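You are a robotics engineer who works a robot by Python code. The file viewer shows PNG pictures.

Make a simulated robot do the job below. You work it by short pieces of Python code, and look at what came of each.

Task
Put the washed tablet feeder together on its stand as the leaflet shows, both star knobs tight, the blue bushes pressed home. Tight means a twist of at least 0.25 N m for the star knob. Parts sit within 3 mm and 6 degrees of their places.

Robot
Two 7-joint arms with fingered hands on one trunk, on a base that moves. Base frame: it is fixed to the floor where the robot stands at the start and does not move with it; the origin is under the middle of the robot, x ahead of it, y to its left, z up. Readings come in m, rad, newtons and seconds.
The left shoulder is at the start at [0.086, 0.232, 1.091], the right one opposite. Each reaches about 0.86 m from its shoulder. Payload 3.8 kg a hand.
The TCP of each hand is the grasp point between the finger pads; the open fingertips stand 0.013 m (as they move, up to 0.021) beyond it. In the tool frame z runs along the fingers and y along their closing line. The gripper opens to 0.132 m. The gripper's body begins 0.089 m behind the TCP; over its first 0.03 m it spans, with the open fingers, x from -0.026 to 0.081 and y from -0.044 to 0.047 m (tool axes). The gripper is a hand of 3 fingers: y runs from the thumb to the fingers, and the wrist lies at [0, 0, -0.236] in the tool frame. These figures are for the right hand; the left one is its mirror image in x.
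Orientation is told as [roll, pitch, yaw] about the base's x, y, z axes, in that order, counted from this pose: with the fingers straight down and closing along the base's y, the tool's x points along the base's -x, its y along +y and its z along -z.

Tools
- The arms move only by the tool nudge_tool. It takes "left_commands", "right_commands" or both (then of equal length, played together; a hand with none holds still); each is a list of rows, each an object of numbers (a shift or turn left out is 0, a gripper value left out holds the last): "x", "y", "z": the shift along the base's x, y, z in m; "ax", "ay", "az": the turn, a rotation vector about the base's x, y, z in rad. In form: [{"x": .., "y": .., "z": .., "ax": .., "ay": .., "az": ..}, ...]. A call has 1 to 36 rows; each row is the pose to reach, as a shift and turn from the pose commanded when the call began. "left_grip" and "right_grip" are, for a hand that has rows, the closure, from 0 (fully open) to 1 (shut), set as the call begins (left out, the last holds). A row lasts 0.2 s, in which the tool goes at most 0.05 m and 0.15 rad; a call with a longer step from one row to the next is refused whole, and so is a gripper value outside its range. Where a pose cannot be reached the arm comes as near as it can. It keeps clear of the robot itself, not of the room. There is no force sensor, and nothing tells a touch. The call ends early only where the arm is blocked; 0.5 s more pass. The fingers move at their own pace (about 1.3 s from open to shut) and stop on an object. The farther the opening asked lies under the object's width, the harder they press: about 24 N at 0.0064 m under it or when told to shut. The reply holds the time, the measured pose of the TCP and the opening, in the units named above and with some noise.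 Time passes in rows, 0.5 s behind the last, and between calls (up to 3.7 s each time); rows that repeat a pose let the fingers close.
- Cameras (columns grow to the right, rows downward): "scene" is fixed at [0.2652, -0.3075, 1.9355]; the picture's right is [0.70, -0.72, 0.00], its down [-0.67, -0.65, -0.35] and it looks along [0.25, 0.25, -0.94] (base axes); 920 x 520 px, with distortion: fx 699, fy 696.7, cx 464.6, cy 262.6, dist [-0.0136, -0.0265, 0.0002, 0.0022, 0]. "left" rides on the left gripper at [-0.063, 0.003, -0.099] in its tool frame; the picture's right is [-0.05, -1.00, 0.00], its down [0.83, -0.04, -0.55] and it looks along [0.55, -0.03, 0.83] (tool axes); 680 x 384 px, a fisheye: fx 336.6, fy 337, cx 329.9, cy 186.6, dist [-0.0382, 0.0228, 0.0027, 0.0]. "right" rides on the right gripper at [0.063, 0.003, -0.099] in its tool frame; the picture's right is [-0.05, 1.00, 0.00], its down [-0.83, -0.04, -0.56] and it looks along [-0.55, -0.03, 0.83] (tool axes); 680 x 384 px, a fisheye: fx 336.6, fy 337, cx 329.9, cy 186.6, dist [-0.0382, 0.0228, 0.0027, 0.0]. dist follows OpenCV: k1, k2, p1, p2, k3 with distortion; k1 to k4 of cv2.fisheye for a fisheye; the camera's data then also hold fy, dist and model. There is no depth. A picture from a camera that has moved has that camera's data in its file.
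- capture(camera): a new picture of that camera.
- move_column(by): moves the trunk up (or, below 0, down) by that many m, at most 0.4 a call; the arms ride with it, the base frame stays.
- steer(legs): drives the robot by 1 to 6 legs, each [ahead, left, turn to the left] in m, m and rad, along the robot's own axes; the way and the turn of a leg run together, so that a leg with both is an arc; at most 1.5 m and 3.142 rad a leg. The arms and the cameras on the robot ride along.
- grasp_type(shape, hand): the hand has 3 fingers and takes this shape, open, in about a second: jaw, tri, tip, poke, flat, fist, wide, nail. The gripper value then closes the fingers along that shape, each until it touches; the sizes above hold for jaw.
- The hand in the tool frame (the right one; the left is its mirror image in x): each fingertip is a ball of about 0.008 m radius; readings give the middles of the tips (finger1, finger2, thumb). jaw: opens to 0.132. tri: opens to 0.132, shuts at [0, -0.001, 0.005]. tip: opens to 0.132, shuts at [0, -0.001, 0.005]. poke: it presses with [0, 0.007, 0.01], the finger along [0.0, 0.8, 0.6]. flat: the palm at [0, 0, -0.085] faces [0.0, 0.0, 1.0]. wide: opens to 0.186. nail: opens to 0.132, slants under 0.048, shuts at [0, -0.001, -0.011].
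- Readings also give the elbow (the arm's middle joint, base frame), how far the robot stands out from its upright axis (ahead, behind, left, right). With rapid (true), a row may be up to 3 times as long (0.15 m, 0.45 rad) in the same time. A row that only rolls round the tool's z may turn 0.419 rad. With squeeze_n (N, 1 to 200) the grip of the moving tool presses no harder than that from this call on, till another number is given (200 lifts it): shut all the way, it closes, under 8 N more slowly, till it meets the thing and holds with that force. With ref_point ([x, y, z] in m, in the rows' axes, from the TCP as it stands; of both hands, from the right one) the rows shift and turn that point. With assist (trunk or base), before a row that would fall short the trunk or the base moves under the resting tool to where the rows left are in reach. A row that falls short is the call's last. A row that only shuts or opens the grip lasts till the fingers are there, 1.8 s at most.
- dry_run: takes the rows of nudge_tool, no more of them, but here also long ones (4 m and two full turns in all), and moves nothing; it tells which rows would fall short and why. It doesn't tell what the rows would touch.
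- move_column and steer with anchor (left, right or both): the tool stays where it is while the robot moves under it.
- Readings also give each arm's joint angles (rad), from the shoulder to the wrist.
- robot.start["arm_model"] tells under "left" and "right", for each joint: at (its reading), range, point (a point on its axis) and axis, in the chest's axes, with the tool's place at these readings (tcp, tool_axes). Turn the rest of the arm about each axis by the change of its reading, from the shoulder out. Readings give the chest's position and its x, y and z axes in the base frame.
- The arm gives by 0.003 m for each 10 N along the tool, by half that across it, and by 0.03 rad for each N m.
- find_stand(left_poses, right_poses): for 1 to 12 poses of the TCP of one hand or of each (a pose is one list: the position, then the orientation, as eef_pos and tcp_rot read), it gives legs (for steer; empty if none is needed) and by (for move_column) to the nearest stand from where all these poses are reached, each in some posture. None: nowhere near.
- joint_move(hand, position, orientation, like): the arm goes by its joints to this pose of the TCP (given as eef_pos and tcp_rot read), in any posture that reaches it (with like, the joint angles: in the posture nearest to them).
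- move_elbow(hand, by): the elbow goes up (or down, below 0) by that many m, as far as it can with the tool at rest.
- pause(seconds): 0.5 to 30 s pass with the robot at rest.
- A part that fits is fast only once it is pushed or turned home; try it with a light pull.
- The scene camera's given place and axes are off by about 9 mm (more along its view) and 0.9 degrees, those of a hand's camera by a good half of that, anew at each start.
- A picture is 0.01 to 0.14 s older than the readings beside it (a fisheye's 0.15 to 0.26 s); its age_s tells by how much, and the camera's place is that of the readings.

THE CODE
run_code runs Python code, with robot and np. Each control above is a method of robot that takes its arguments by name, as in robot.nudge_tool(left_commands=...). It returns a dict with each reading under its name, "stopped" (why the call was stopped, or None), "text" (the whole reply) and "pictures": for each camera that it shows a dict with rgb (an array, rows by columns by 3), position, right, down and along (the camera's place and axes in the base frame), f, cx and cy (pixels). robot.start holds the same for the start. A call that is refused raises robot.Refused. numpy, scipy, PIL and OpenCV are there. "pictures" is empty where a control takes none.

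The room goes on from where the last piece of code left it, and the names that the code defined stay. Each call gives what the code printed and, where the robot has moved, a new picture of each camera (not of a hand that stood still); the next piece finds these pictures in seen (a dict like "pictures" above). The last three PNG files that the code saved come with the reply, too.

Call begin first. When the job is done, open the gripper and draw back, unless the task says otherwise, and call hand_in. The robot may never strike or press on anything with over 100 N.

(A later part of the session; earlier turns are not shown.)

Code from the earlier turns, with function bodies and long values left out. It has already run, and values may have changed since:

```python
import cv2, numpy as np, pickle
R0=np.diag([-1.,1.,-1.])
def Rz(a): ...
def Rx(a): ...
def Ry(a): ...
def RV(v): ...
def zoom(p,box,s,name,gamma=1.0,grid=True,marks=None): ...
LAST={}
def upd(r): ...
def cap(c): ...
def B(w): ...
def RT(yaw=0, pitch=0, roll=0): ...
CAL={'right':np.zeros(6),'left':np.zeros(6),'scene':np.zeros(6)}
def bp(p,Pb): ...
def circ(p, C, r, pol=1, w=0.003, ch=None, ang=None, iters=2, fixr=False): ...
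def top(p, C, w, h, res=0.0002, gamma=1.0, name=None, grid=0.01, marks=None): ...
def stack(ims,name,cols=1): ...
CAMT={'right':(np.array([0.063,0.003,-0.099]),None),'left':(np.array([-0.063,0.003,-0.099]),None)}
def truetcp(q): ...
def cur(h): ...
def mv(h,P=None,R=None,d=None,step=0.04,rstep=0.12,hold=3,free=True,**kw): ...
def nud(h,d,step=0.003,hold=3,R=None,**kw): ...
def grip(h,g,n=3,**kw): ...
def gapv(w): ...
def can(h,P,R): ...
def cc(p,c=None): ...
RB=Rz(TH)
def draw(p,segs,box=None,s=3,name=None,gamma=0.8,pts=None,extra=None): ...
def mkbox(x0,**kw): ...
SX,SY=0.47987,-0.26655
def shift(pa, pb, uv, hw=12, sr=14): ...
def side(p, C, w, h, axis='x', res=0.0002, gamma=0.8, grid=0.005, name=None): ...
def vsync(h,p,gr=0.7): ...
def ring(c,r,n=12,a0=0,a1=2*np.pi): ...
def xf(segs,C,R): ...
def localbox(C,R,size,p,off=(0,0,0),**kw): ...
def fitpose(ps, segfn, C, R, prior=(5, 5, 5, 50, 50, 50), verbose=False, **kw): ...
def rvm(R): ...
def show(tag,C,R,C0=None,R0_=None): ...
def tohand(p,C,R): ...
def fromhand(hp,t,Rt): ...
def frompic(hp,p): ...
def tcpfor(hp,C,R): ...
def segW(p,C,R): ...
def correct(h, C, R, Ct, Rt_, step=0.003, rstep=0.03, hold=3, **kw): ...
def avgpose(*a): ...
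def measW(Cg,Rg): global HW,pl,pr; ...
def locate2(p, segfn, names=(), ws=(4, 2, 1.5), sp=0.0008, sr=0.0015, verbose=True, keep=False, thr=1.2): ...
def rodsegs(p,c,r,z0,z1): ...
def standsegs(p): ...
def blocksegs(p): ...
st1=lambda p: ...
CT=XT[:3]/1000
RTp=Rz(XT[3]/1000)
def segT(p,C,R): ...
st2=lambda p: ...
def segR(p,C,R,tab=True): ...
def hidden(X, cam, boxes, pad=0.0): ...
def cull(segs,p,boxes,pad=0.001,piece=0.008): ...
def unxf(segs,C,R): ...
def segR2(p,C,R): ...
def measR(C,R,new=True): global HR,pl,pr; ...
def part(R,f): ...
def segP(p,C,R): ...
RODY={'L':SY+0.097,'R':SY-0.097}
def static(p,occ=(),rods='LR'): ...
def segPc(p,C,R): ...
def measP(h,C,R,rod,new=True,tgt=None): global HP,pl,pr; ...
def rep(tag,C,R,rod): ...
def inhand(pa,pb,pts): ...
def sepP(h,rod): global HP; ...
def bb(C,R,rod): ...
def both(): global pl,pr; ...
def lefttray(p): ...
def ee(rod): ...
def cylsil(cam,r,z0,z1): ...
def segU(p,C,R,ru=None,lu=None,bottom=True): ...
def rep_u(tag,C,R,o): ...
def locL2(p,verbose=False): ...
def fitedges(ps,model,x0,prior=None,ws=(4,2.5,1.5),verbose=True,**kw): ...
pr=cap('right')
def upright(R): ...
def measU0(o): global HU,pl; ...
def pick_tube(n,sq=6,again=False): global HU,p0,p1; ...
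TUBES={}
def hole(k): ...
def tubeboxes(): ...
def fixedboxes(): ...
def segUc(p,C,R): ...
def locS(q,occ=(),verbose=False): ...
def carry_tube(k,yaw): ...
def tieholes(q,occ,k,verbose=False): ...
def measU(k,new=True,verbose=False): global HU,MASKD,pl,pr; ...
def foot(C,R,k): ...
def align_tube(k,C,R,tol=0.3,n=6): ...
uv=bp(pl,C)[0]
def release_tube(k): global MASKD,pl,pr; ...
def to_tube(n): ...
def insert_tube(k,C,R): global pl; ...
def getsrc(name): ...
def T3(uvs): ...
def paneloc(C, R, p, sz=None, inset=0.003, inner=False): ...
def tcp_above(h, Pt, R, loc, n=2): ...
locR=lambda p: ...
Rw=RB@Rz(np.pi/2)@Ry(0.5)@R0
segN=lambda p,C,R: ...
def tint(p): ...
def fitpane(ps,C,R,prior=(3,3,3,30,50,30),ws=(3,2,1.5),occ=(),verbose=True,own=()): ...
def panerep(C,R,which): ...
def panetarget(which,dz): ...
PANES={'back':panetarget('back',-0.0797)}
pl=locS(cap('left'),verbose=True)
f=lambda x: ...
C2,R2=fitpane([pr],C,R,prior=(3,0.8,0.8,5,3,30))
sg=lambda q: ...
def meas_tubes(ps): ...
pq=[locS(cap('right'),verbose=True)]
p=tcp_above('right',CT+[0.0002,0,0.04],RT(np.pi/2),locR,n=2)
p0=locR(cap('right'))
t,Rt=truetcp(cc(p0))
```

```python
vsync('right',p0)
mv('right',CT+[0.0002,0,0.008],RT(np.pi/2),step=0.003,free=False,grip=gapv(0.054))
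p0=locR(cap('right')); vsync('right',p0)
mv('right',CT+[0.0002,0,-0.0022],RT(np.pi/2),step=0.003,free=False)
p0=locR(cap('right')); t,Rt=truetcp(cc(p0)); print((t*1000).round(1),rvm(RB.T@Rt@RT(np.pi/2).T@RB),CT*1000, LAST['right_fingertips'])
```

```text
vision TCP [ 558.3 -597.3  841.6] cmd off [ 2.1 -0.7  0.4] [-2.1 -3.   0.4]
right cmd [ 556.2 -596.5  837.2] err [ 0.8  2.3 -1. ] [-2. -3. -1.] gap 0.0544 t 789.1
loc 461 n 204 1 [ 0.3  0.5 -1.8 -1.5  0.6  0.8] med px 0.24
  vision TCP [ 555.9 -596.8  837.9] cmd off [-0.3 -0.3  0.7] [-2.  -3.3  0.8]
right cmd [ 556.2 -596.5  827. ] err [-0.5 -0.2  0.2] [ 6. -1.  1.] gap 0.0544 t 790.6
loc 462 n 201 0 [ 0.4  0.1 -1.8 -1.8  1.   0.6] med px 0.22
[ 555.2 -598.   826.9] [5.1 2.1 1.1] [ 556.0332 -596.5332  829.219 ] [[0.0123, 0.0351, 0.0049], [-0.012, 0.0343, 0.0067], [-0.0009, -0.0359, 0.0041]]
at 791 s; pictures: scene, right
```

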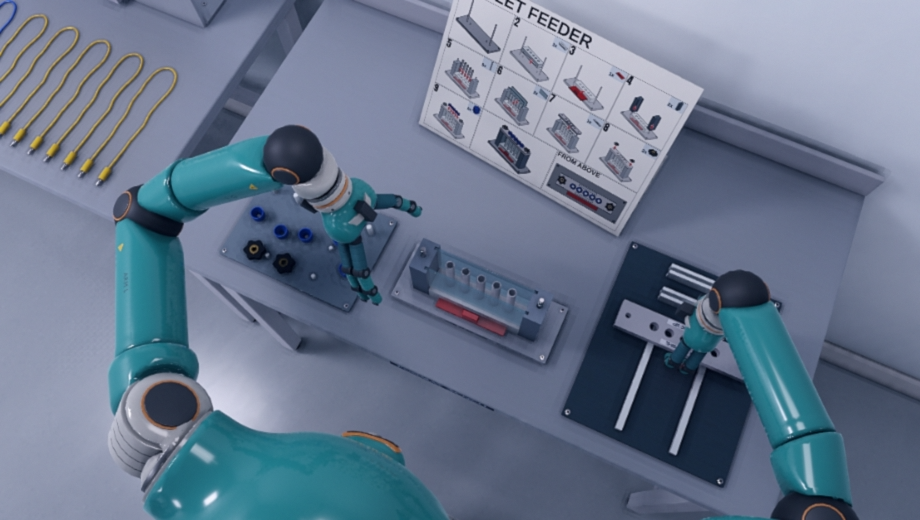

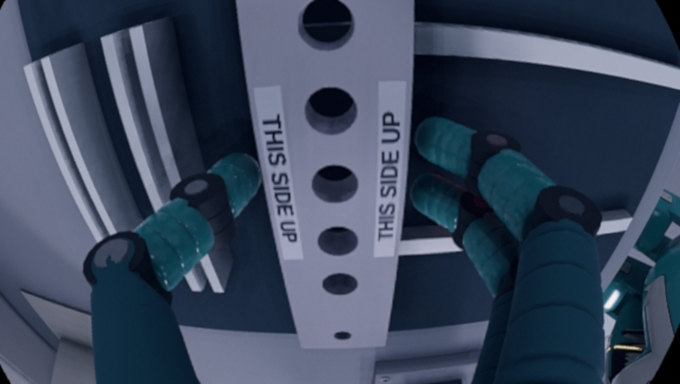

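```python
nud('right',(0.7,1.3,0))
p0=locR(cap('right')); t,Rt=truetcp(cc(p0)); print((t*1000).round(1),rvm(RB.T@Rt@RT(np.pi/2).T@RB))
grip('right',1.0,n=5,squeeze_n=22)
p1=cap('right'); p1['dc']=p0['dc'].copy()
C,R=fitpose([p1],segT,CT,RTp,prior=(3,3,1,20,20,20)); HT=tohand(p1,C,R); show('in hand',HT[0],HT[1]@(RB.T@RT(np.pi/2)))
nud('right',(0,0,8),step=0.002)
p2=cap('right'); p2['dc']=p0['dc'].copy()
C,R=fitpose([p2],segT,*frompic(HT,p2),prior=(3,3,3,40,40,20)); HT=tohand(p2,C,R); show('in hand',HT[0],HT[1]@(RB.T@RT(np.pi/2)))
nud('right',(0,0,40),step=0.008)
p3=cap('right'); p3['dc']=p0['dc'].copy()
C,R=fitpose([p3],segT,*frompic(HT,p3),prior=(3,3,3,40,40,20)); HT=tohand(p3,C,R); show('in hand',HT[0],HT[1]@(RB.T@RT(np.pi/2))); show('abs',C,R)
TRAYPLATE=False
draw(p3,xf(segT(p3,C,R),C,R),s=3,name='a.png',pts=fitedges.E[0])
```

```text
right cmd [ 556.9 -595.2  827. ] err [-0.5  1.2 -1.8] [ 6. -1.  1.] gap 0.0544 t 791.5
loc 463 n 199 0 [ 0.  -0.3 -1.4 -1.   0.7  0. ] med px 0.22
[ 555.6 -596.7  827. ] [4.7 2.1 0.4]
right cmd [ 556.9 -595.2  827. ] err [-0.6  1.2 -2.2] [ 6. -1.  1.] gap 0.0428 t 793.3
in hand [-0.23 -0.4  -2.63] rot [1.  5.1 0.1]
right cmd [ 556.9 -595.2  835. ] err [-0.1  0.8 -0.9] [ 6. -1.  1.] gap 0.0426 t 794.8
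in hand [-0.2  -0.33 -2.26] rot [ 9.5  0.6 -0.1]
right cmd [ 556.9 -595.2  875. ] err [-1.1  3.  -2.2] [ 6. -1.  1.] gap 0.0426 t 796.5
in hand [-0.22 -0.34 -2.21] rot [ 6.4  0.6 -0.8]
abs [ 556.38 -595.16  877.31] rot [ 5.6 -4.7  3.8]
at 797 s; pictures: scene, right, a.png
```

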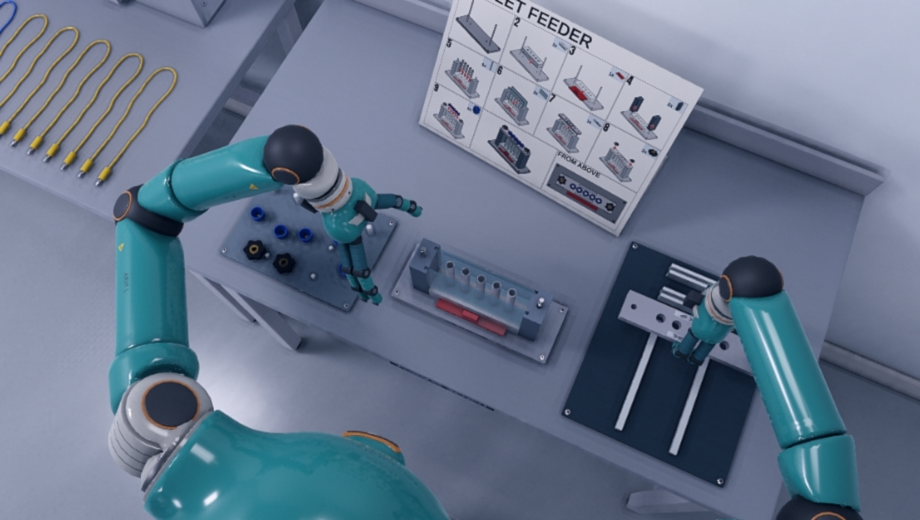

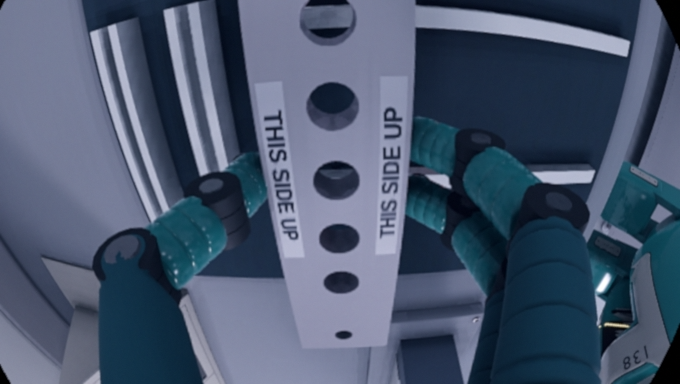

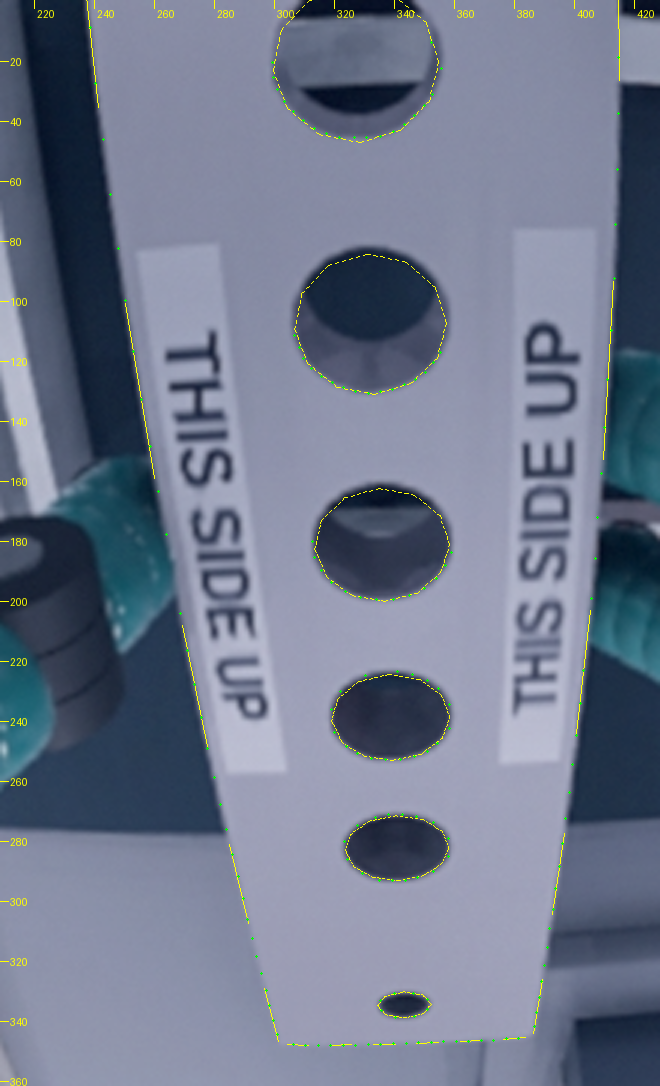

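```python
r=upd(robot.move_elbow(hand='left',by=0.12)); print(r['text'][:200],LAST['left_elbow'])
mv('left',(0.43,-0.09,1.0),Rw)
mv('left',(0.38,-0.13,0.985),RB@Rz(2.2)@Ry(0.6)@R0)
mv('right',(None,None,1.01),step=0.025)
Ct,Rt_=np.array([SX,SY,0.985]),np.eye(3)
Pt,Rr=tcpfor(HT,Ct,Rt_)
mv('right',(Pt[0],Pt[1],1.01),Rr,step=0.025)
mv('right',Pt,Rr,step=0.01)
both()
SZT=(0.048,0.224,0.0135)
C,R=frompic(HT,pr)
locS(pl,occ=[(C,R,SZT)],verbose=True); locS(pr,occ=[(C,R,SZT)],verbose=True)
C,R=fitpose([pr],segT,*frompic(HT,pr),prior=(3,3,3,40,40,20)); HT=tohand(pr,C,R); show('in hand',HT[0],HT[1]@(RB.T@RT(np.pi/2))); show('own',C,R,Ct)
C2,R2=fitpose([pl],segT,C,R,prior=(3,3,3,20,20,20),verbose=True); show('left',C2,R2,Ct)
draw(pl,xf(segT(pl,C2,R2),C2,R2),s=5,name='a.png',pts=fitedges.E[0],gamma=0.7); pa=pl
```

```text
time: 798.1
left_eef_pos: [0.4679, 0.018, 0.9733]
left_tcp_rot: [0.001, 0.5, 1.904]
left_finger_gap: 0.1306
left_shape: jaw
left_fingertips: [[-0.0119, 0.0737, 0.0046], [0.0118, 0.0733, 0.0046], [0.00 [0.2137, 0.3213, 1.1294]
left cmd [ 429.9  -90.  1000.1] err [-0.5  0.1  0.4] [-0.  1.  2.] gap 0.1306 t 799.1
OFF by [6.7543 6.8029 0.5   ] [ 11.9217   1.9165 -87.4383]
left cmd [ 386.8 -123.2  985.5] err [6.8 6.8 0.5] [ 12.   2. -87.] gap 0.1306 t 801.4
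right cmd [ 557.1 -595.1 1009.7] err [ 0.6  0.8 -1.3] [4. 1. 1.] gap 0.0426 t 803.3
right cmd [ 479.2 -266.4 1009.5] err [-1.5  1.6 -2.3] [5. 4. 1.] gap 0.0426 t 807.1
right cmd [ 479.2 -266.5  982.7] err [-1.6  1.4 -0.3] [5. 4. 1.] gap 0.0426 t 808.3
loc 467 n 273 2 [ 1.2 -0.  -0.9 -0.5 -0.7  1.1] med px 0.21
Traceback (most recent call last):
  File "code133", line 12, in <module>
    locS(pl,occ=[(C,R,SZT)],verbose=True); locS(pr,occ=[(C,R,SZT)],verbose=True)
                                           ~~~~^^^^^^^^^^^^^^^^^^^^^^^^^^^^^^^^^
  File "code85", line 9, in locS
    def locS(q,occ=(),verbose=False): return locate2(q,lambda p:static(p,list(occ)+tubeboxes()),names=('aFL','aBL','aFR','aBR','l0','l1'),verbose=verbose)
                                             ~~~~~~~^^^^^^^^^^^^^^^^^^^^^^^^^^^^^^^^^^^^^^^^^^^^^^^^^^^^^^^^^^^^^^^^^^^^^^^^^^^^^^^^^^^^^^^^^^^^^^^^^^^^^^
ValueError: matmul: Input operand 1 has a mismatch in its core dimension 0, with gufunc signature (n?,k),(k,m?)->(n?,m?) (size 3 is different from 0)
at 808 s; pictures: scene, right, left
```

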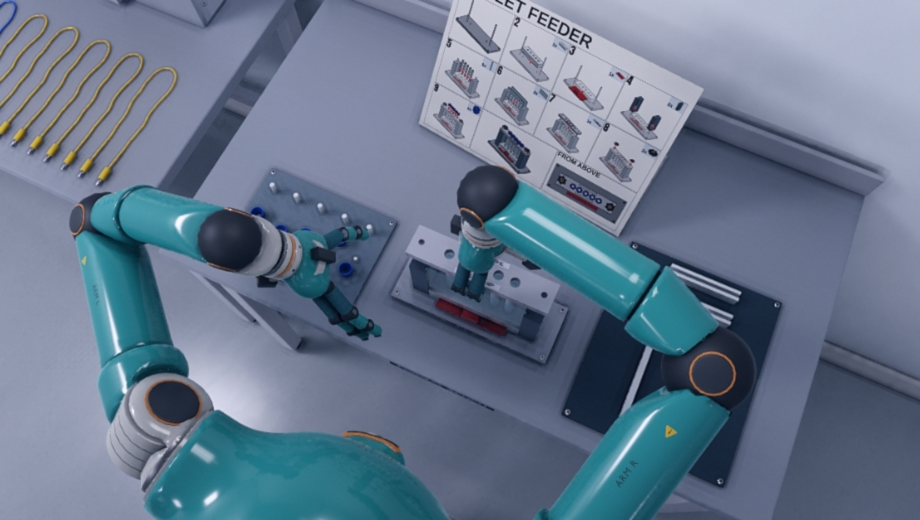

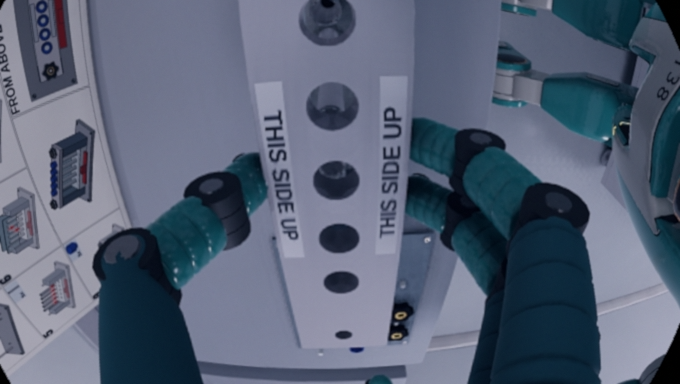

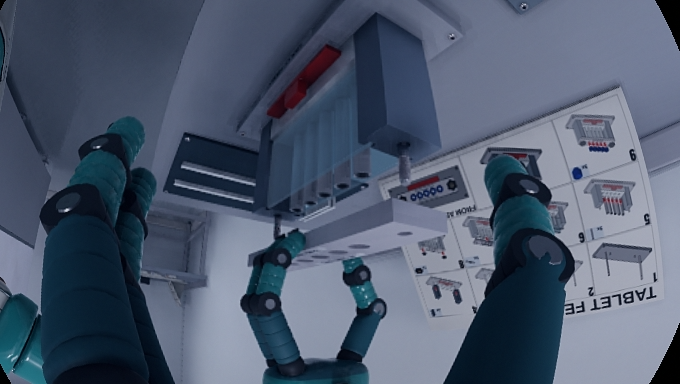

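```python
pr['dc']=np.zeros(6)
C,R=fitpose([pr],segT,*frompic(HT,pr),prior=(3,3,3,40,40,20)); HT=tohand(pr,C,R); show('in hand',HT[0],HT[1]@(RB.T@RT(np.pi/2))); show('own',C,R,Ct)
pa=pl
mv('left',(0.44,-0.09,0.99),Rw)
mv('left',(0.47,-0.115,0.965),Rw,step=0.02)
pl=locS(cap('left'),occ=[(C,R,SZT)],verbose=True)
C2,R2=fitpose([pa,pl],segT,C,R,prior=(3,3,3,20,20,20),verbose=True); show('left',C2,R2,Ct)
stack([draw(q,xf(segT(q,C2,R2),C2,R2),s=4,pts=E,gamma=0.7) for q,E in zip((pa,pl),fitedges.E)],'a.png',2)
```

```text
in hand [-0.31 -0.33 -1.86] rot [18.7 -1.5 -0.8]
own [-2.79  0.89 -0.8 ] rot [ 6.2 -7.8  2.4]
left cmd [439.8 -90.1 990.3] err [-0.9 -0.4  1.6] [ 3.  6. -1.] gap 0.1306 t 810.0
left cmd [ 470.3 -115.4  965.5] err [ 1.7 -2.2  2.4] [ 6. -0. -3.] gap 0.1306 t 811.3
loc 469 n 218 2 [ 0.  -0.2 -0.9 -1.1 -1.2 -0.2] med px 0.24
fit [ 0.61 -2.15  0.71 -2.43  0.02 -2.04] sd [0.08 0.11 0.04 0.41 1.55 0.78] n 316 med px 0.23
left [-2.18 -1.27 -0.08] rot [ 3.8 -7.7  0.4]
at 811 s; pictures: scene, left, a.png
```

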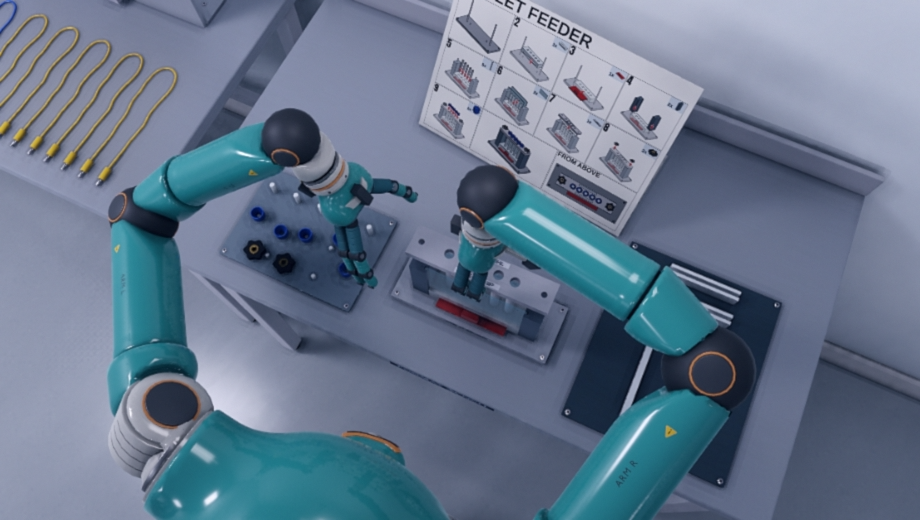

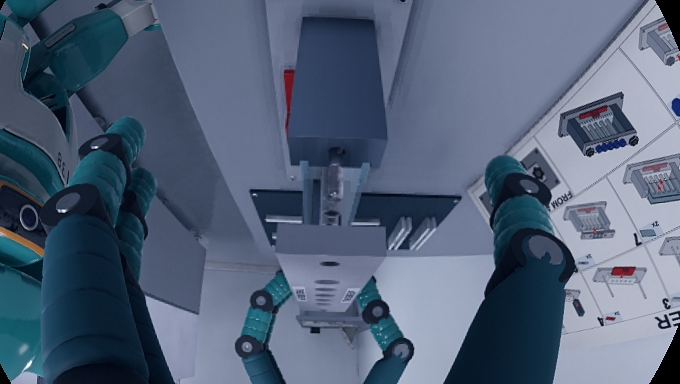

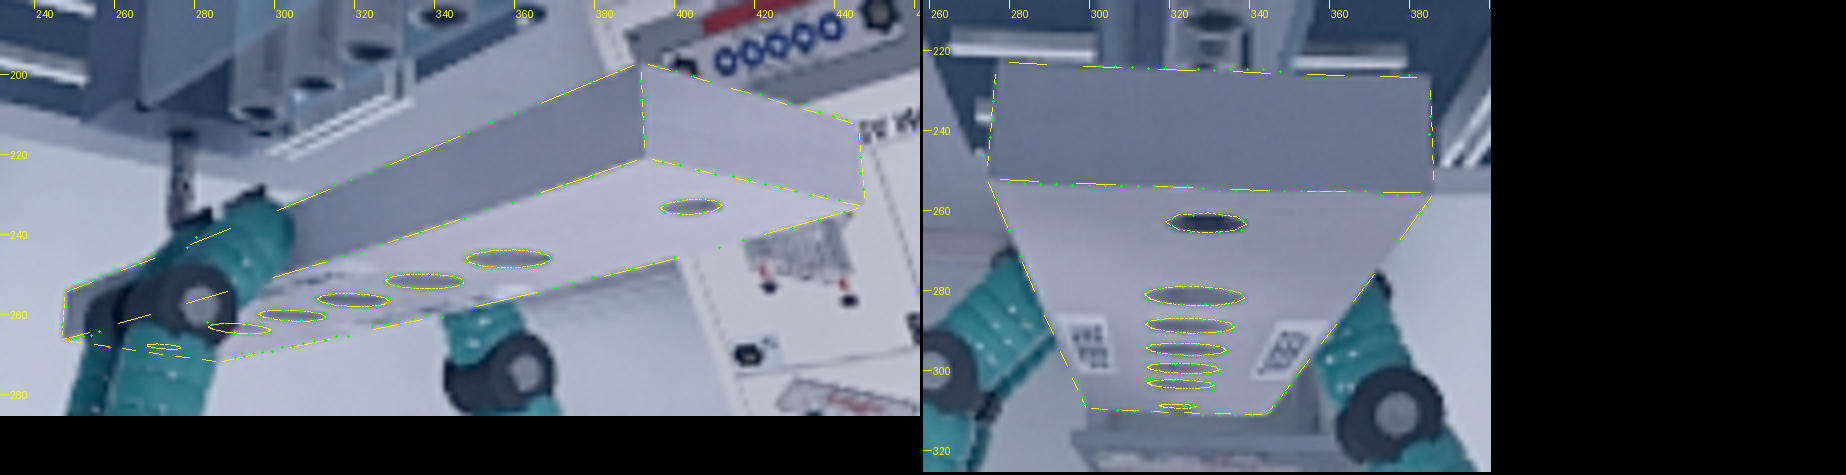

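```python
for q in(pa,pl): 
    a,b=fitpose([q],segT,C2,R2,prior=(3,3,3,20,20,20)); show('single',a,b,Ct)
Ct=np.array([SX,SY,0.969])
correct('right',C2,R2,Ct,np.eye(3),step=0.004)
both(); locS(pl,occ=[(Ct,np.eye(3),SZT)],verbose=True)
C2,R2=fitpose([pl],segT,Ct,np.eye(3),prior=(3,3,3,20,20,20),verbose=True); show('left',C2,R2,Ct)
C,R=fitpose([pr],segT,*frompic(HT,pr),prior=(3,3,3,40,40,20)); HT=tohand(pr,C,R); show('in hand',HT[0],HT[1]@(RB.T@RT(np.pi/2))); show('own',C,R,Ct)
draw(pl,xf(segT(pl,C2,R2),C2,R2)+static(pl,[(C2,R2,SZT)]),box=(260,130,410,320),s=5,pts=fitedges.E[0],gamma=0.7,name='a.png')
```

```text
single [-3.03 -0.06  0.14] rot [ 5.8 -4.3  3.5]
single [-1.99  0.77  0.37] rot [ 5.8 -1.2 -1. ]
right cmd [ 481.4 -265.2  966.8] err [ 0.6  0.1 -0.8] [ 3.  0. -1.] gap 0.0426 t 813.0
loc 470 n 199 2 [ 0.1 -0.3 -1.  -1.4 -0.5 -0.2] med px 0.21
fit [ 1.4   0.11 -0.26 -0.14  7.93  1.2 ] sd [0.07 0.28 0.08 0.69 2.46 0.81] n 163 med px 0.24
left [ 1.4   0.11 -0.26] rot [-0.1  7.9  1.2]
in hand [-0.27 -0.32 -2.07] rot [12.8  0.6 -0.3]
own [ 1.36 -0.11 -1.03] rot [0.4 5.  1.2]
at 813 s; pictures: scene, right, a.png
```

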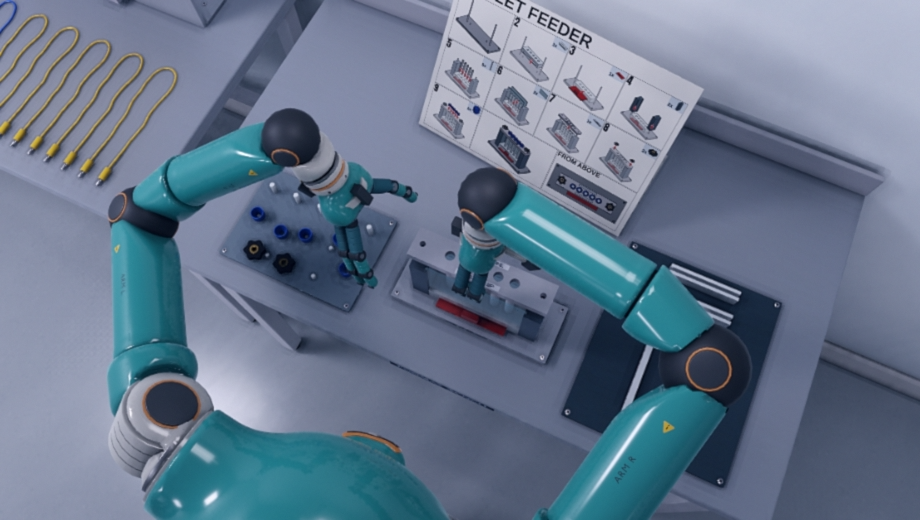

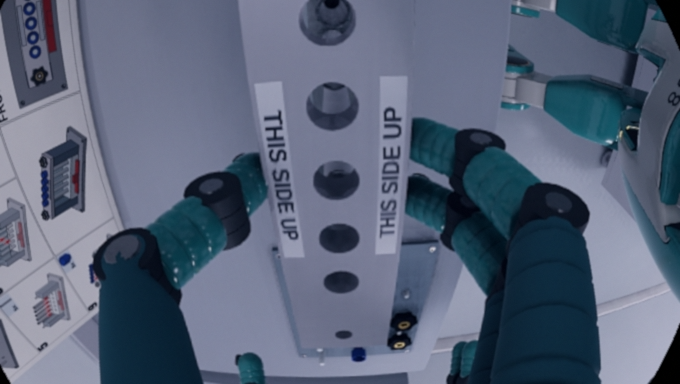

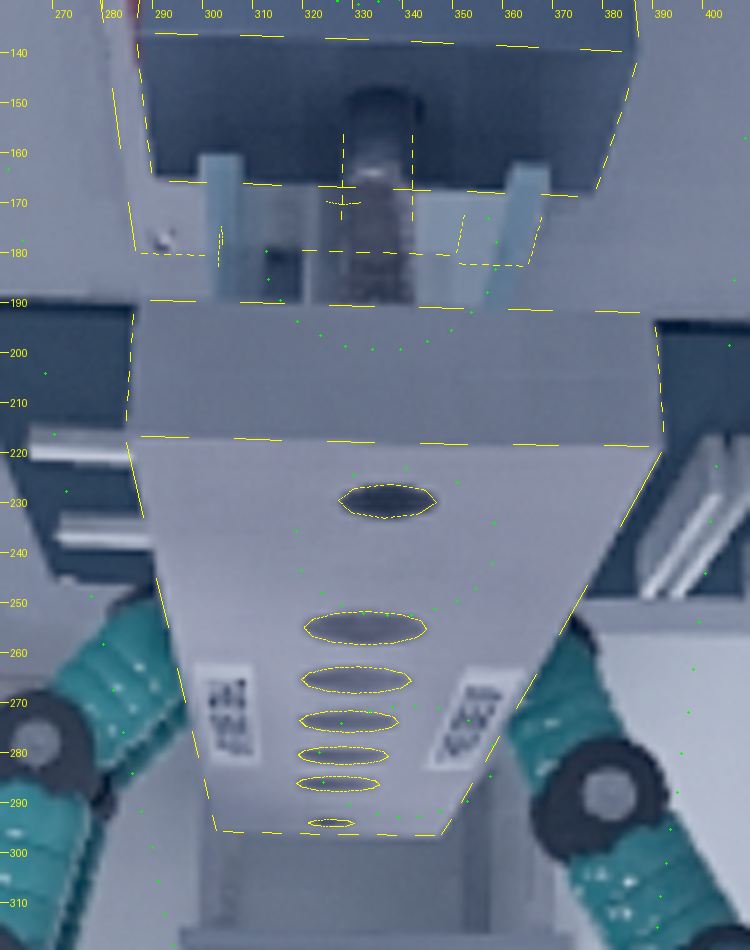

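```python
nud('right',(-1.3,0,0),R=RB@Ry(-0.005)@RB.T@cur('right')[1])
def campose(h,camP,Rt):
    t,Rc=CAMT[h]; c=CAL[h]; tc=t+Rc@c[:3]
    return np.array(camP)-RB.T@Rt@tc
Rd=RB@Rx(-0.35)@Rz(-np.pi/2)@R0
print((RB.T@Rd)[:,2], campose('left',(SX,RODY['L']+0.002,1.085),Rd))
Pd=campose('left',(SX,RODY['L']+0.001,1.085),Rd)
print(can('left',Pd,Rd))
mv('left',(0.46,-0.02,1.04),Rw)
mv('left',(0.46,-0.0,1.04),RT(0))
mv('left',(0.48,-0.02,1.03),Rd)
print(LAST['left_joint angles'],LAST['left_elbow'])
```

```text
right cmd [ 480.1 -265.2  966.8] err [-0.4 -0.   0.9] [ 3.  5. -1.] gap 0.0426 t 813.9
[ 0.     -0.3429 -0.9394] [ 0.4813 -0.1446  0.9717]
True
left cmd [ 459.7  -20.2 1040.2] err [-1.4 -0.8  0.9] [ 6. -2. -2.] gap 0.1306 t 815.4
left cmd [ 460.    -0.1 1039.9] err [-0.1 -0.7 -0.5] [ 2. -5. -7.] gap 0.1306 t 818.9
left cmd [ 480.1  -20.3 1030.4] err [ 0.7 -1.3  2. ] [-3.  0. -1.] gap 0.1306 t 822.4
[1.78, 1.468, -0.791, 1.84, -1.077, 1.662, -2.225] [0.1857, 0.3304, 1.137]
at 822 s; pictures: scene, left
```

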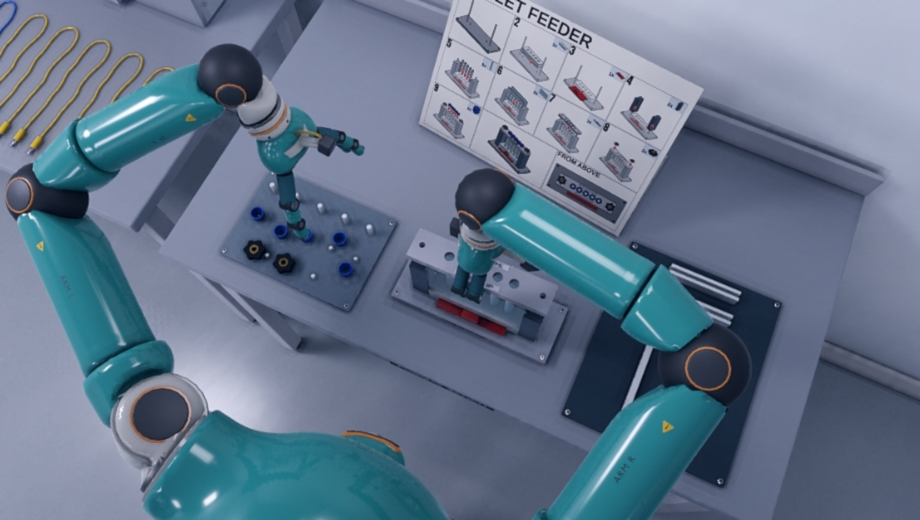

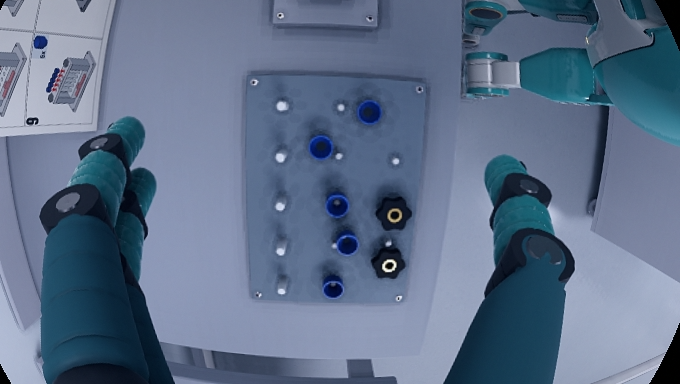

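```python
ptray=cap('left')
mv('left',(0.48,-0.09,0.99),Rd,step=0.03)
mv('left',Pd,Rd,step=0.015)
both(); locS(pl,occ=[(Ct,np.eye(3),SZT)],verbose=True); print(B(cc(pl)['position'])*1000)
C2,R2=fitpose([pl],segT,Ct,np.eye(3),prior=(3,3,0.5,3,10,10),verbose=True); show('left',C2,R2,Ct)
uv=bp(pl,(SX,RODY['L'],0.969))[0].astype(int)
stack([draw(pl,xf(segT(pl,C2,R2),C2,R2),s=3,pts=fitedges.E[0],gamma=0.7),zoom(pl,(uv[0]-25,uv[1]-25,uv[0]+25,uv[1]+25),12,None,gamma=0.6,marks=bp(pl,[(SX,RODY['L'],0.952)]))],'a.png',2)
```

```text
left cmd [480.1 -89.5 990.3] err [0.5 2.7 1.5] [-3.  0. -1.] gap 0.1306 t 824.0
left cmd [ 481.2 -145.8  972. ] err [-0.4 -0.6  1.8] [-3.  0. -1.] gap 0.1306 t 825.5
Traceback (most recent call last):
  File "code137", line 4, in <module>
    both(); locS(pl,occ=[(Ct,np.eye(3),SZT)],verbose=True); print(B(cc(pl)['position'])*1000)
            ~~~~^^^^^^^^^^^^^^^^^^^^^^^^^^^^^^^^^^^^^^^^^^
  File "code85", line 9, in locS
    def locS(q,occ=(),verbose=False): return locate2(q,lambda p:static(p,list(occ)+tubeboxes()),names=('aFL','aBL','aFR','aBR','l0','l1'),verbose=verbose)
                                             ~~~~~~~^^^^^^^^^^^^^^^^^^^^^^^^^^^^^^^^^^^^^^^^^^^^^^^^^^^^^^^^^^^^^^^^^^^^^^^^^^^^^^^^^^^^^^^^^^^^^^^^^^^^^^
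  File "code85", line 9, in <lambda>
    def locS(q,occ=(),verbose=False): return locate2(q,lambda p:static(p,list(occ)+tubeboxes()),names=('aFL','aBL','aFR','aBR','l0','l1'),verbose=verbose)
                                                                ~~~~~~^^^^^^^^^^^^^^^^^^^^^^^^^
  File "code64", line 12, in static
    s+=cull(rodsegs(p,(SX,RODY[k]),0.0037,z0,0.948 if k in POSTS else 0.932),p,occ+[BXW]+pb_,pad=0.0005)
       ~~~~^^^^^^^^^^^^^^^^^^^^^^^^^^^^^^^^^^^^^^^^^^^^^^^^^^^^^^^^^^^^^^^^^^^^^^^^^^^^^^^^^^^^^^^^^^^^^
ValueError: cannot convert float NaN to integer
at 826 s; pictures: scene, left
```

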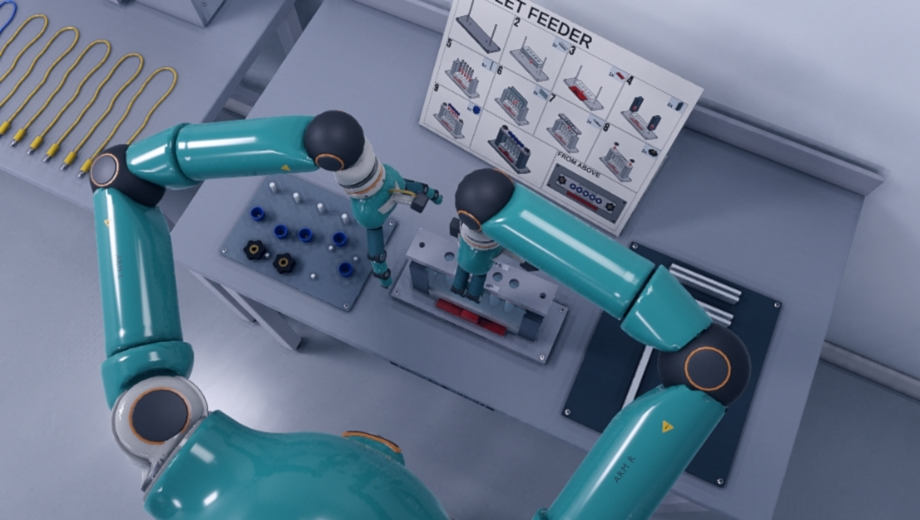

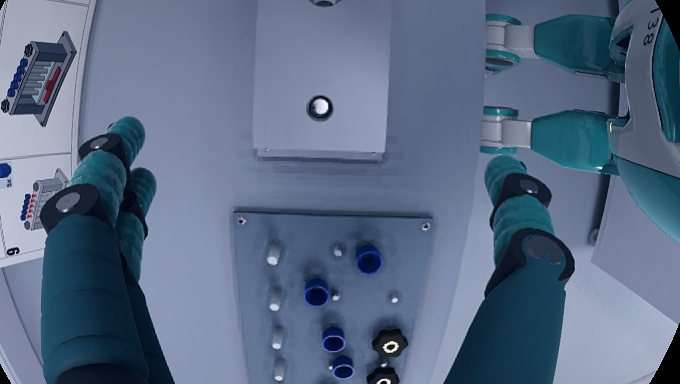

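```python
locL2(pl,verbose=True); print(B(cc(pl)['position'])*1000)
C2,R2=fitpose([pl],segT,Ct,np.eye(3),prior=(3,3,0.5,3,10,10),verbose=True); show('left',C2,R2,Ct)
hl=C2+R2@np.array([0,0.097,0]); print('hole',(hl-[SX,RODY['L'],0])*1000)
uv=bp(pl,(SX,RODY['L'],0.969))[0].astype(int)
stack([draw(pl,xf(segT(pl,C2,R2),C2,R2),box=(240,0,400,170),s=4,pts=fitedges.E[0],gamma=0.7),zoom(pl,(uv[0]-25,uv[1]-25,uv[0]+25,uv[1]+25),14,None,gamma=0.6,marks=bp(pl,[(SX,RODY['L'],0.952),hl,hl-[0,0,0.0135]]))],'a.png',2)
print(circ(pl,(SX,RODY['L'],0.952),0.003,pol=-1,w=0.0015))
```

```text
loc 473 ['l0', 'l1', 'aFL', 'aBL'] [ 0.7 -0.7 -0.5  0.2  0.3  0.3] res 0.32
[ 478.4479 -170.3787 1087.4412]
fit [-0.34  0.09 -1.07 -2.85 -5.72  0.47] sd [0.18 0.03 0.25 2.61 8.55 1.8 ] n 68 med px 0.25
left [-0.34  0.09 -1.07] rot [-2.8 -5.7  0.5]
hole [ -0.3885   0.0935 967.6531]
(array([ 0.4795, -0.17  ,  0.952 ]), np.float64(0.003053609318256925), 0.09444985230426702, 10.492435545922142)
at 826 s; pictures: a.png
```

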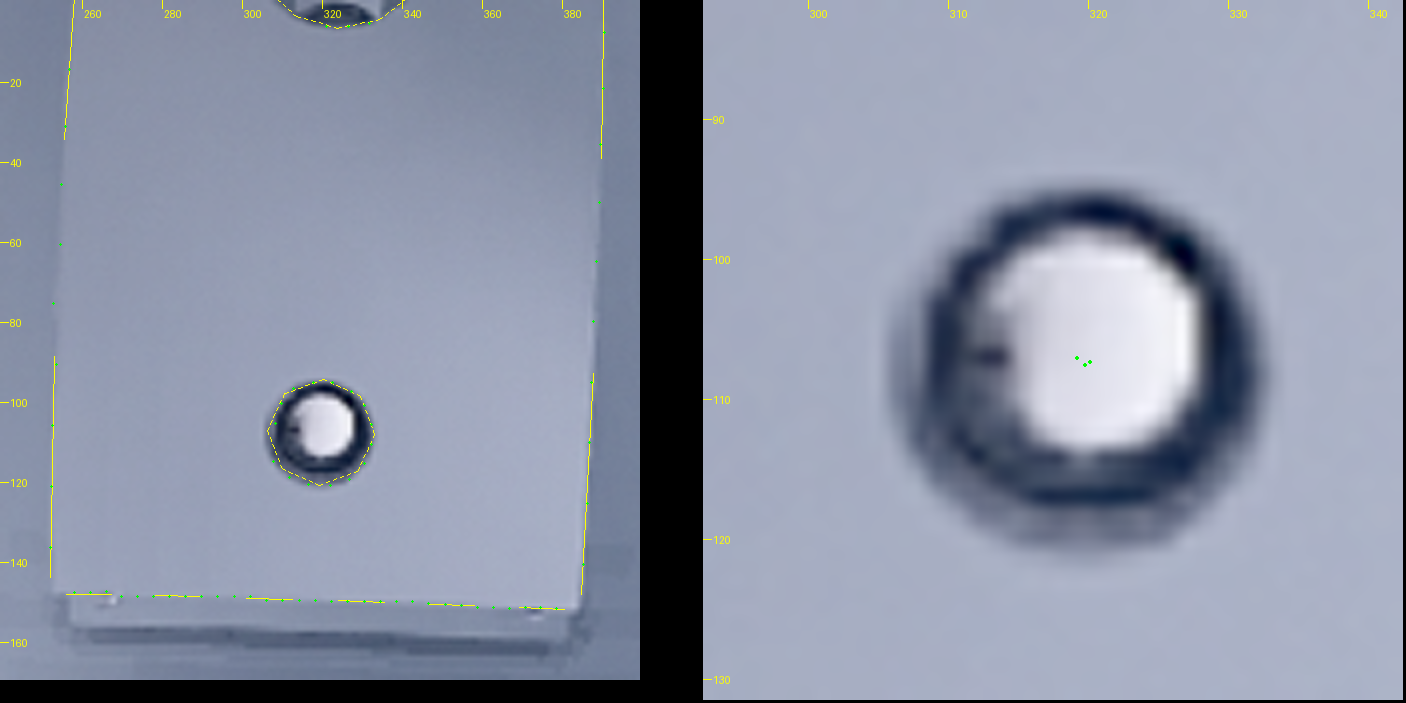

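```python
def inhandT(p):
    global HT
    C,R=fitpose([p],segT,*frompic(HT,p),prior=(3,3,3,40,40,20)); HT=tohand(p,C,R); show('  in hand',HT[0],HT[1]@(RB.T@RT(np.pi/2))); return C,R
def platechk(zt):
    both(); C,R=inhandT(pr); show('  own',C,R,[SX,SY,0])
    locL2(pl); C2,R2=fitpose([pl],segT,np.array([SX,SY,zt]),R,prior=(3,3,2,3,10,10)); hl=C2+R2@np.array([0,0.097,0]); print('  left hole',((hl-[SX,RODY['L'],0])*1000).round(2),rvm(R2))
    return C2,R2
nud('right',(0,-0.4,-7),step=0.002)
platechk(0.961)
nud('right',(0,0,-13),step=0.003)
C2,R2=platechk(0.948)
zoom(pl,(240,0,400,170),4,'a.png',gamma=0.7)
```

```text
right cmd [ 480.1 -265.6  959.8] err [-1.1  0.6 -0.9] [-4.  3.  1.] gap 0.0426 t 827.0
  in hand [-0.4  -1.07 -1.84] rot [-7.7 14.4 -2.3]
  own [  0.08  -0.14 960.29] rot [-20.5  20.9   3.5]
  left hole [ -0.38   0.57 958.63] [-20.3  17.5   3.6]
right cmd [ 480.1 -265.6  946.8] err [-0.5 -0.3 -2.5] [-4.  3.  1.] gap 0.0426 t 828.7
  in hand [-0.39 -1.03 -1.79] rot [ 3.  10.3 -2.5]
  own [  0.66   1.15 947.35] rot [-16.3   9.7   3.3]
  left hole [ -0.25  -0.28 945.62] [-16.5  12.9   3.5]
at 829 s; pictures: scene, right, a.png
```

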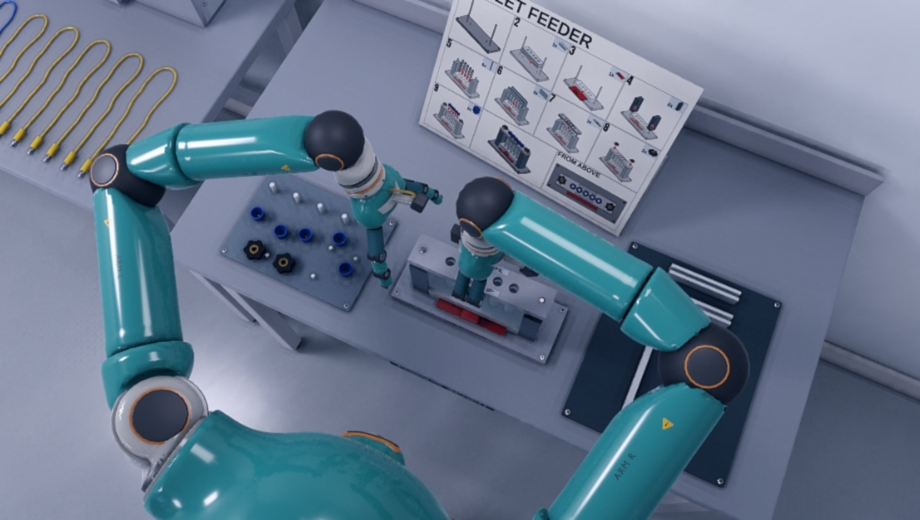

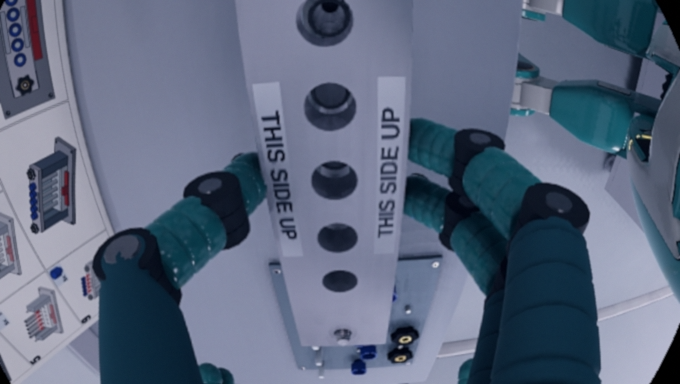

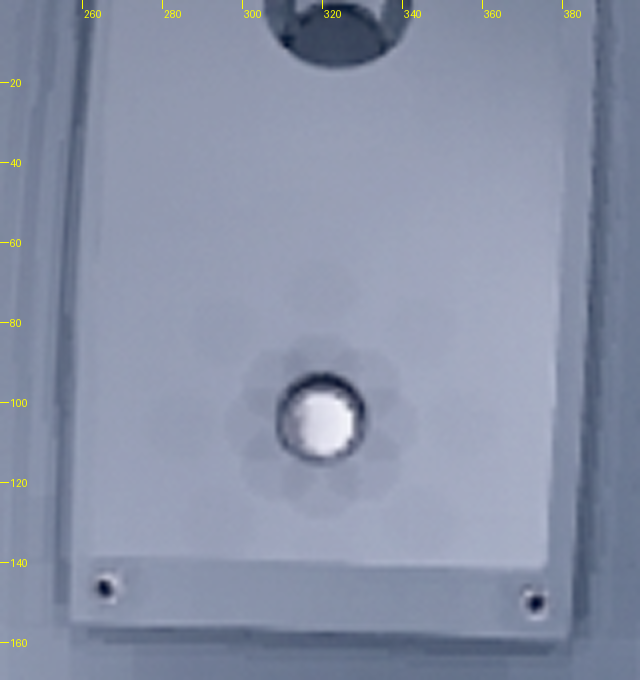

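```python
t,Rt=cur('right')
nud('right',(0,-0.2,0),R=RB@RV(np.array([0.014,-0.009,-0.001]))@RB.T@Rt)
C2,R2=platechk(0.9475)
zoom(pr,(285,0,385,210),6,'a.png',gamma=0.6)
```

```text
right cmd [ 480.1 -265.8  946.8] err [ 0.1  0.2 -0.4] [-1. -1.  3.] gap 0.0426 t 829.6
  in hand [-0.38 -1.08 -1.79] rot [-7.2 14.  -2.7]
  own [  0.89   1.37 948.64] rot [-3.4  8.1  4.5]
  left hole [ -0.26   0.02 947.52] [-3.7  8.8  2.6]
at 830 s; pictures: scene, a.png
```

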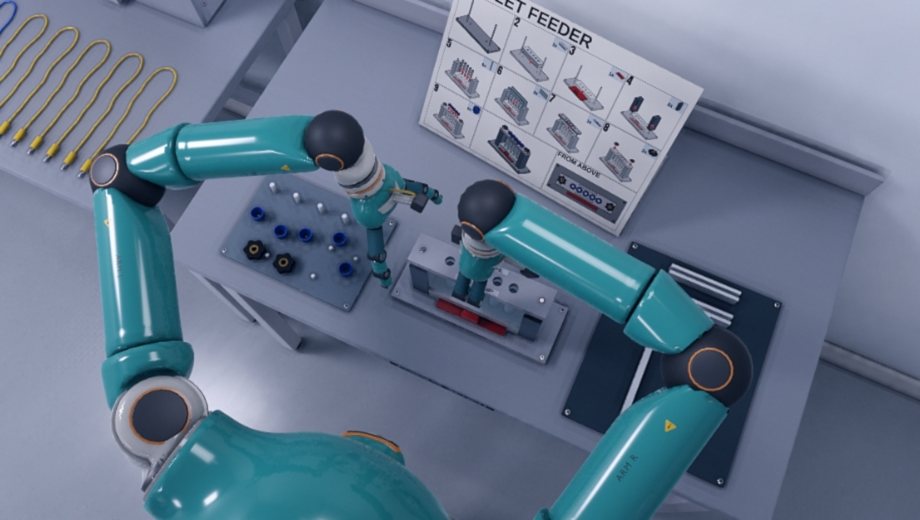

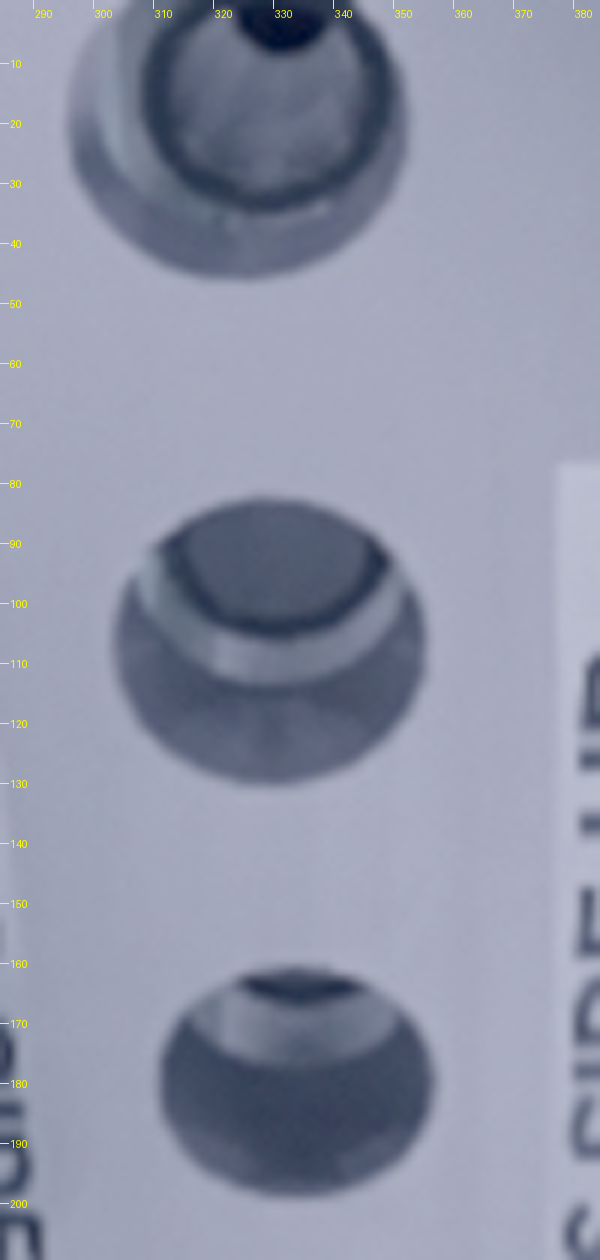

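```python
t,Rt=cur('right')
nud('right',(0,0,-2),R=Rz(-0.004)@Rt,hold=2)
nud('right',(0,0,-4),step=0.001)
C2,R2=platechk(0.9415)
zoom(pr,(285,0,385,210),5,'a.png',gamma=0.6)
```

```text
right cmd [ 480.1 -265.8  944.8] err [ 1.4 -0.2 -1.7] [-2.  1. -3.] gap 0.0426 t 830.4
right cmd [ 480.1 -265.8  940.8] err [-1.2  1.1  0.1] [-2.  1. -1.] gap 0.0426 t 832.1
  in hand [-0.26 -1.15 -2.01] rot [-14.6  16.9  -6.7]
  own [  0.94  -0.47 942.15] rot [-7.8 15.9  1.6]
  left hole [  0.51   0.35 940.8 ] [-7.7 17.3 -3.2]
at 832 s; pictures: scene, right, a.png
```

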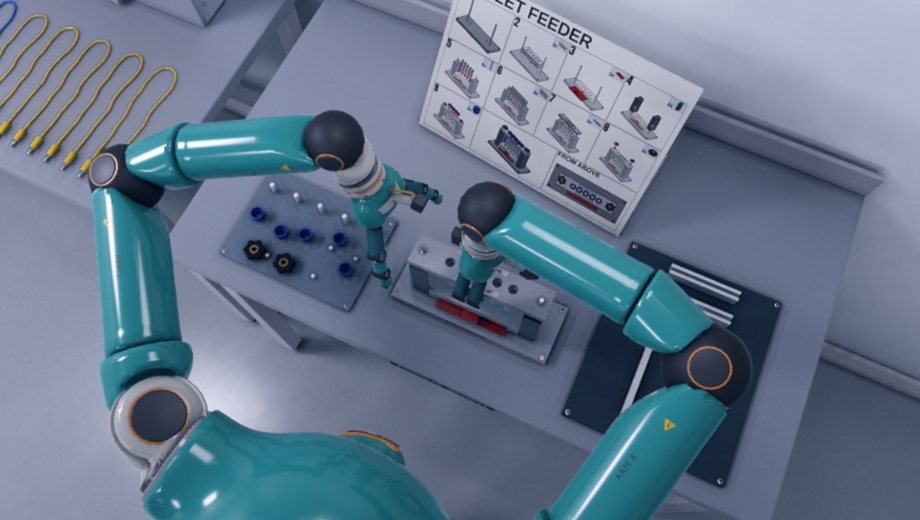

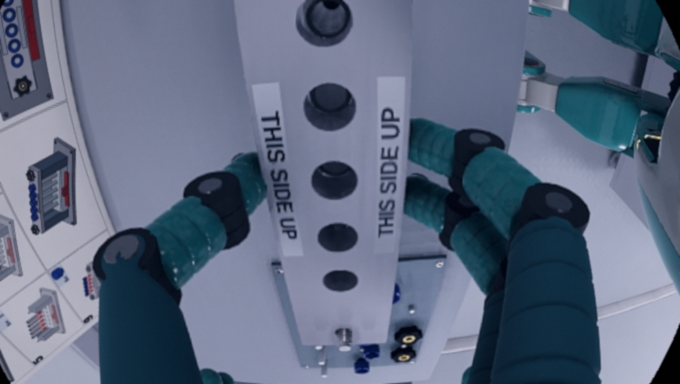

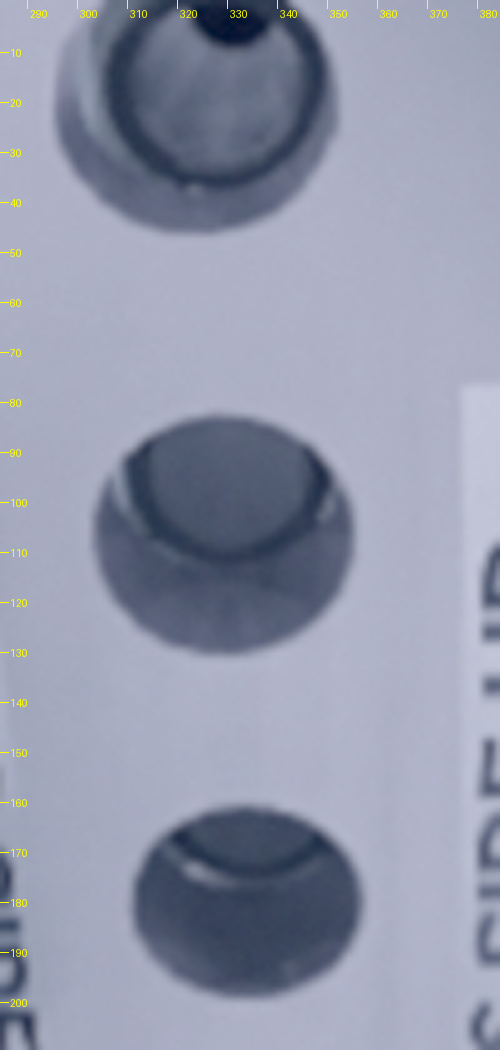

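```python
t,Rt=cur('right')
nud('right',(-0.3,0,-4.6),step=0.001,R=RB@RV(np.array([0.005,-0.008,0]))@RB.T@Rt)
C2,R2=platechk(0.9377)
zoom(pr,(285,0,385,210),5,'a.png',gamma=0.6)
```

```text
right cmd [ 479.8 -265.8  936.2] err [-1.3 -0.2 -0.9] [-2.  0. -3.] gap 0.0426 t 833.8
  in hand [-0.32 -1.   -1.97] rot [-2.4 13.3 -2. ]
  own [  0.74   1.66 937.51] rot [-0.2 -3.8 -5.3]
  left hole [  0.37   0.15 937.16] [ 0.1 -2.9 -4.8]
at 834 s; pictures: scene, right, a.png
```

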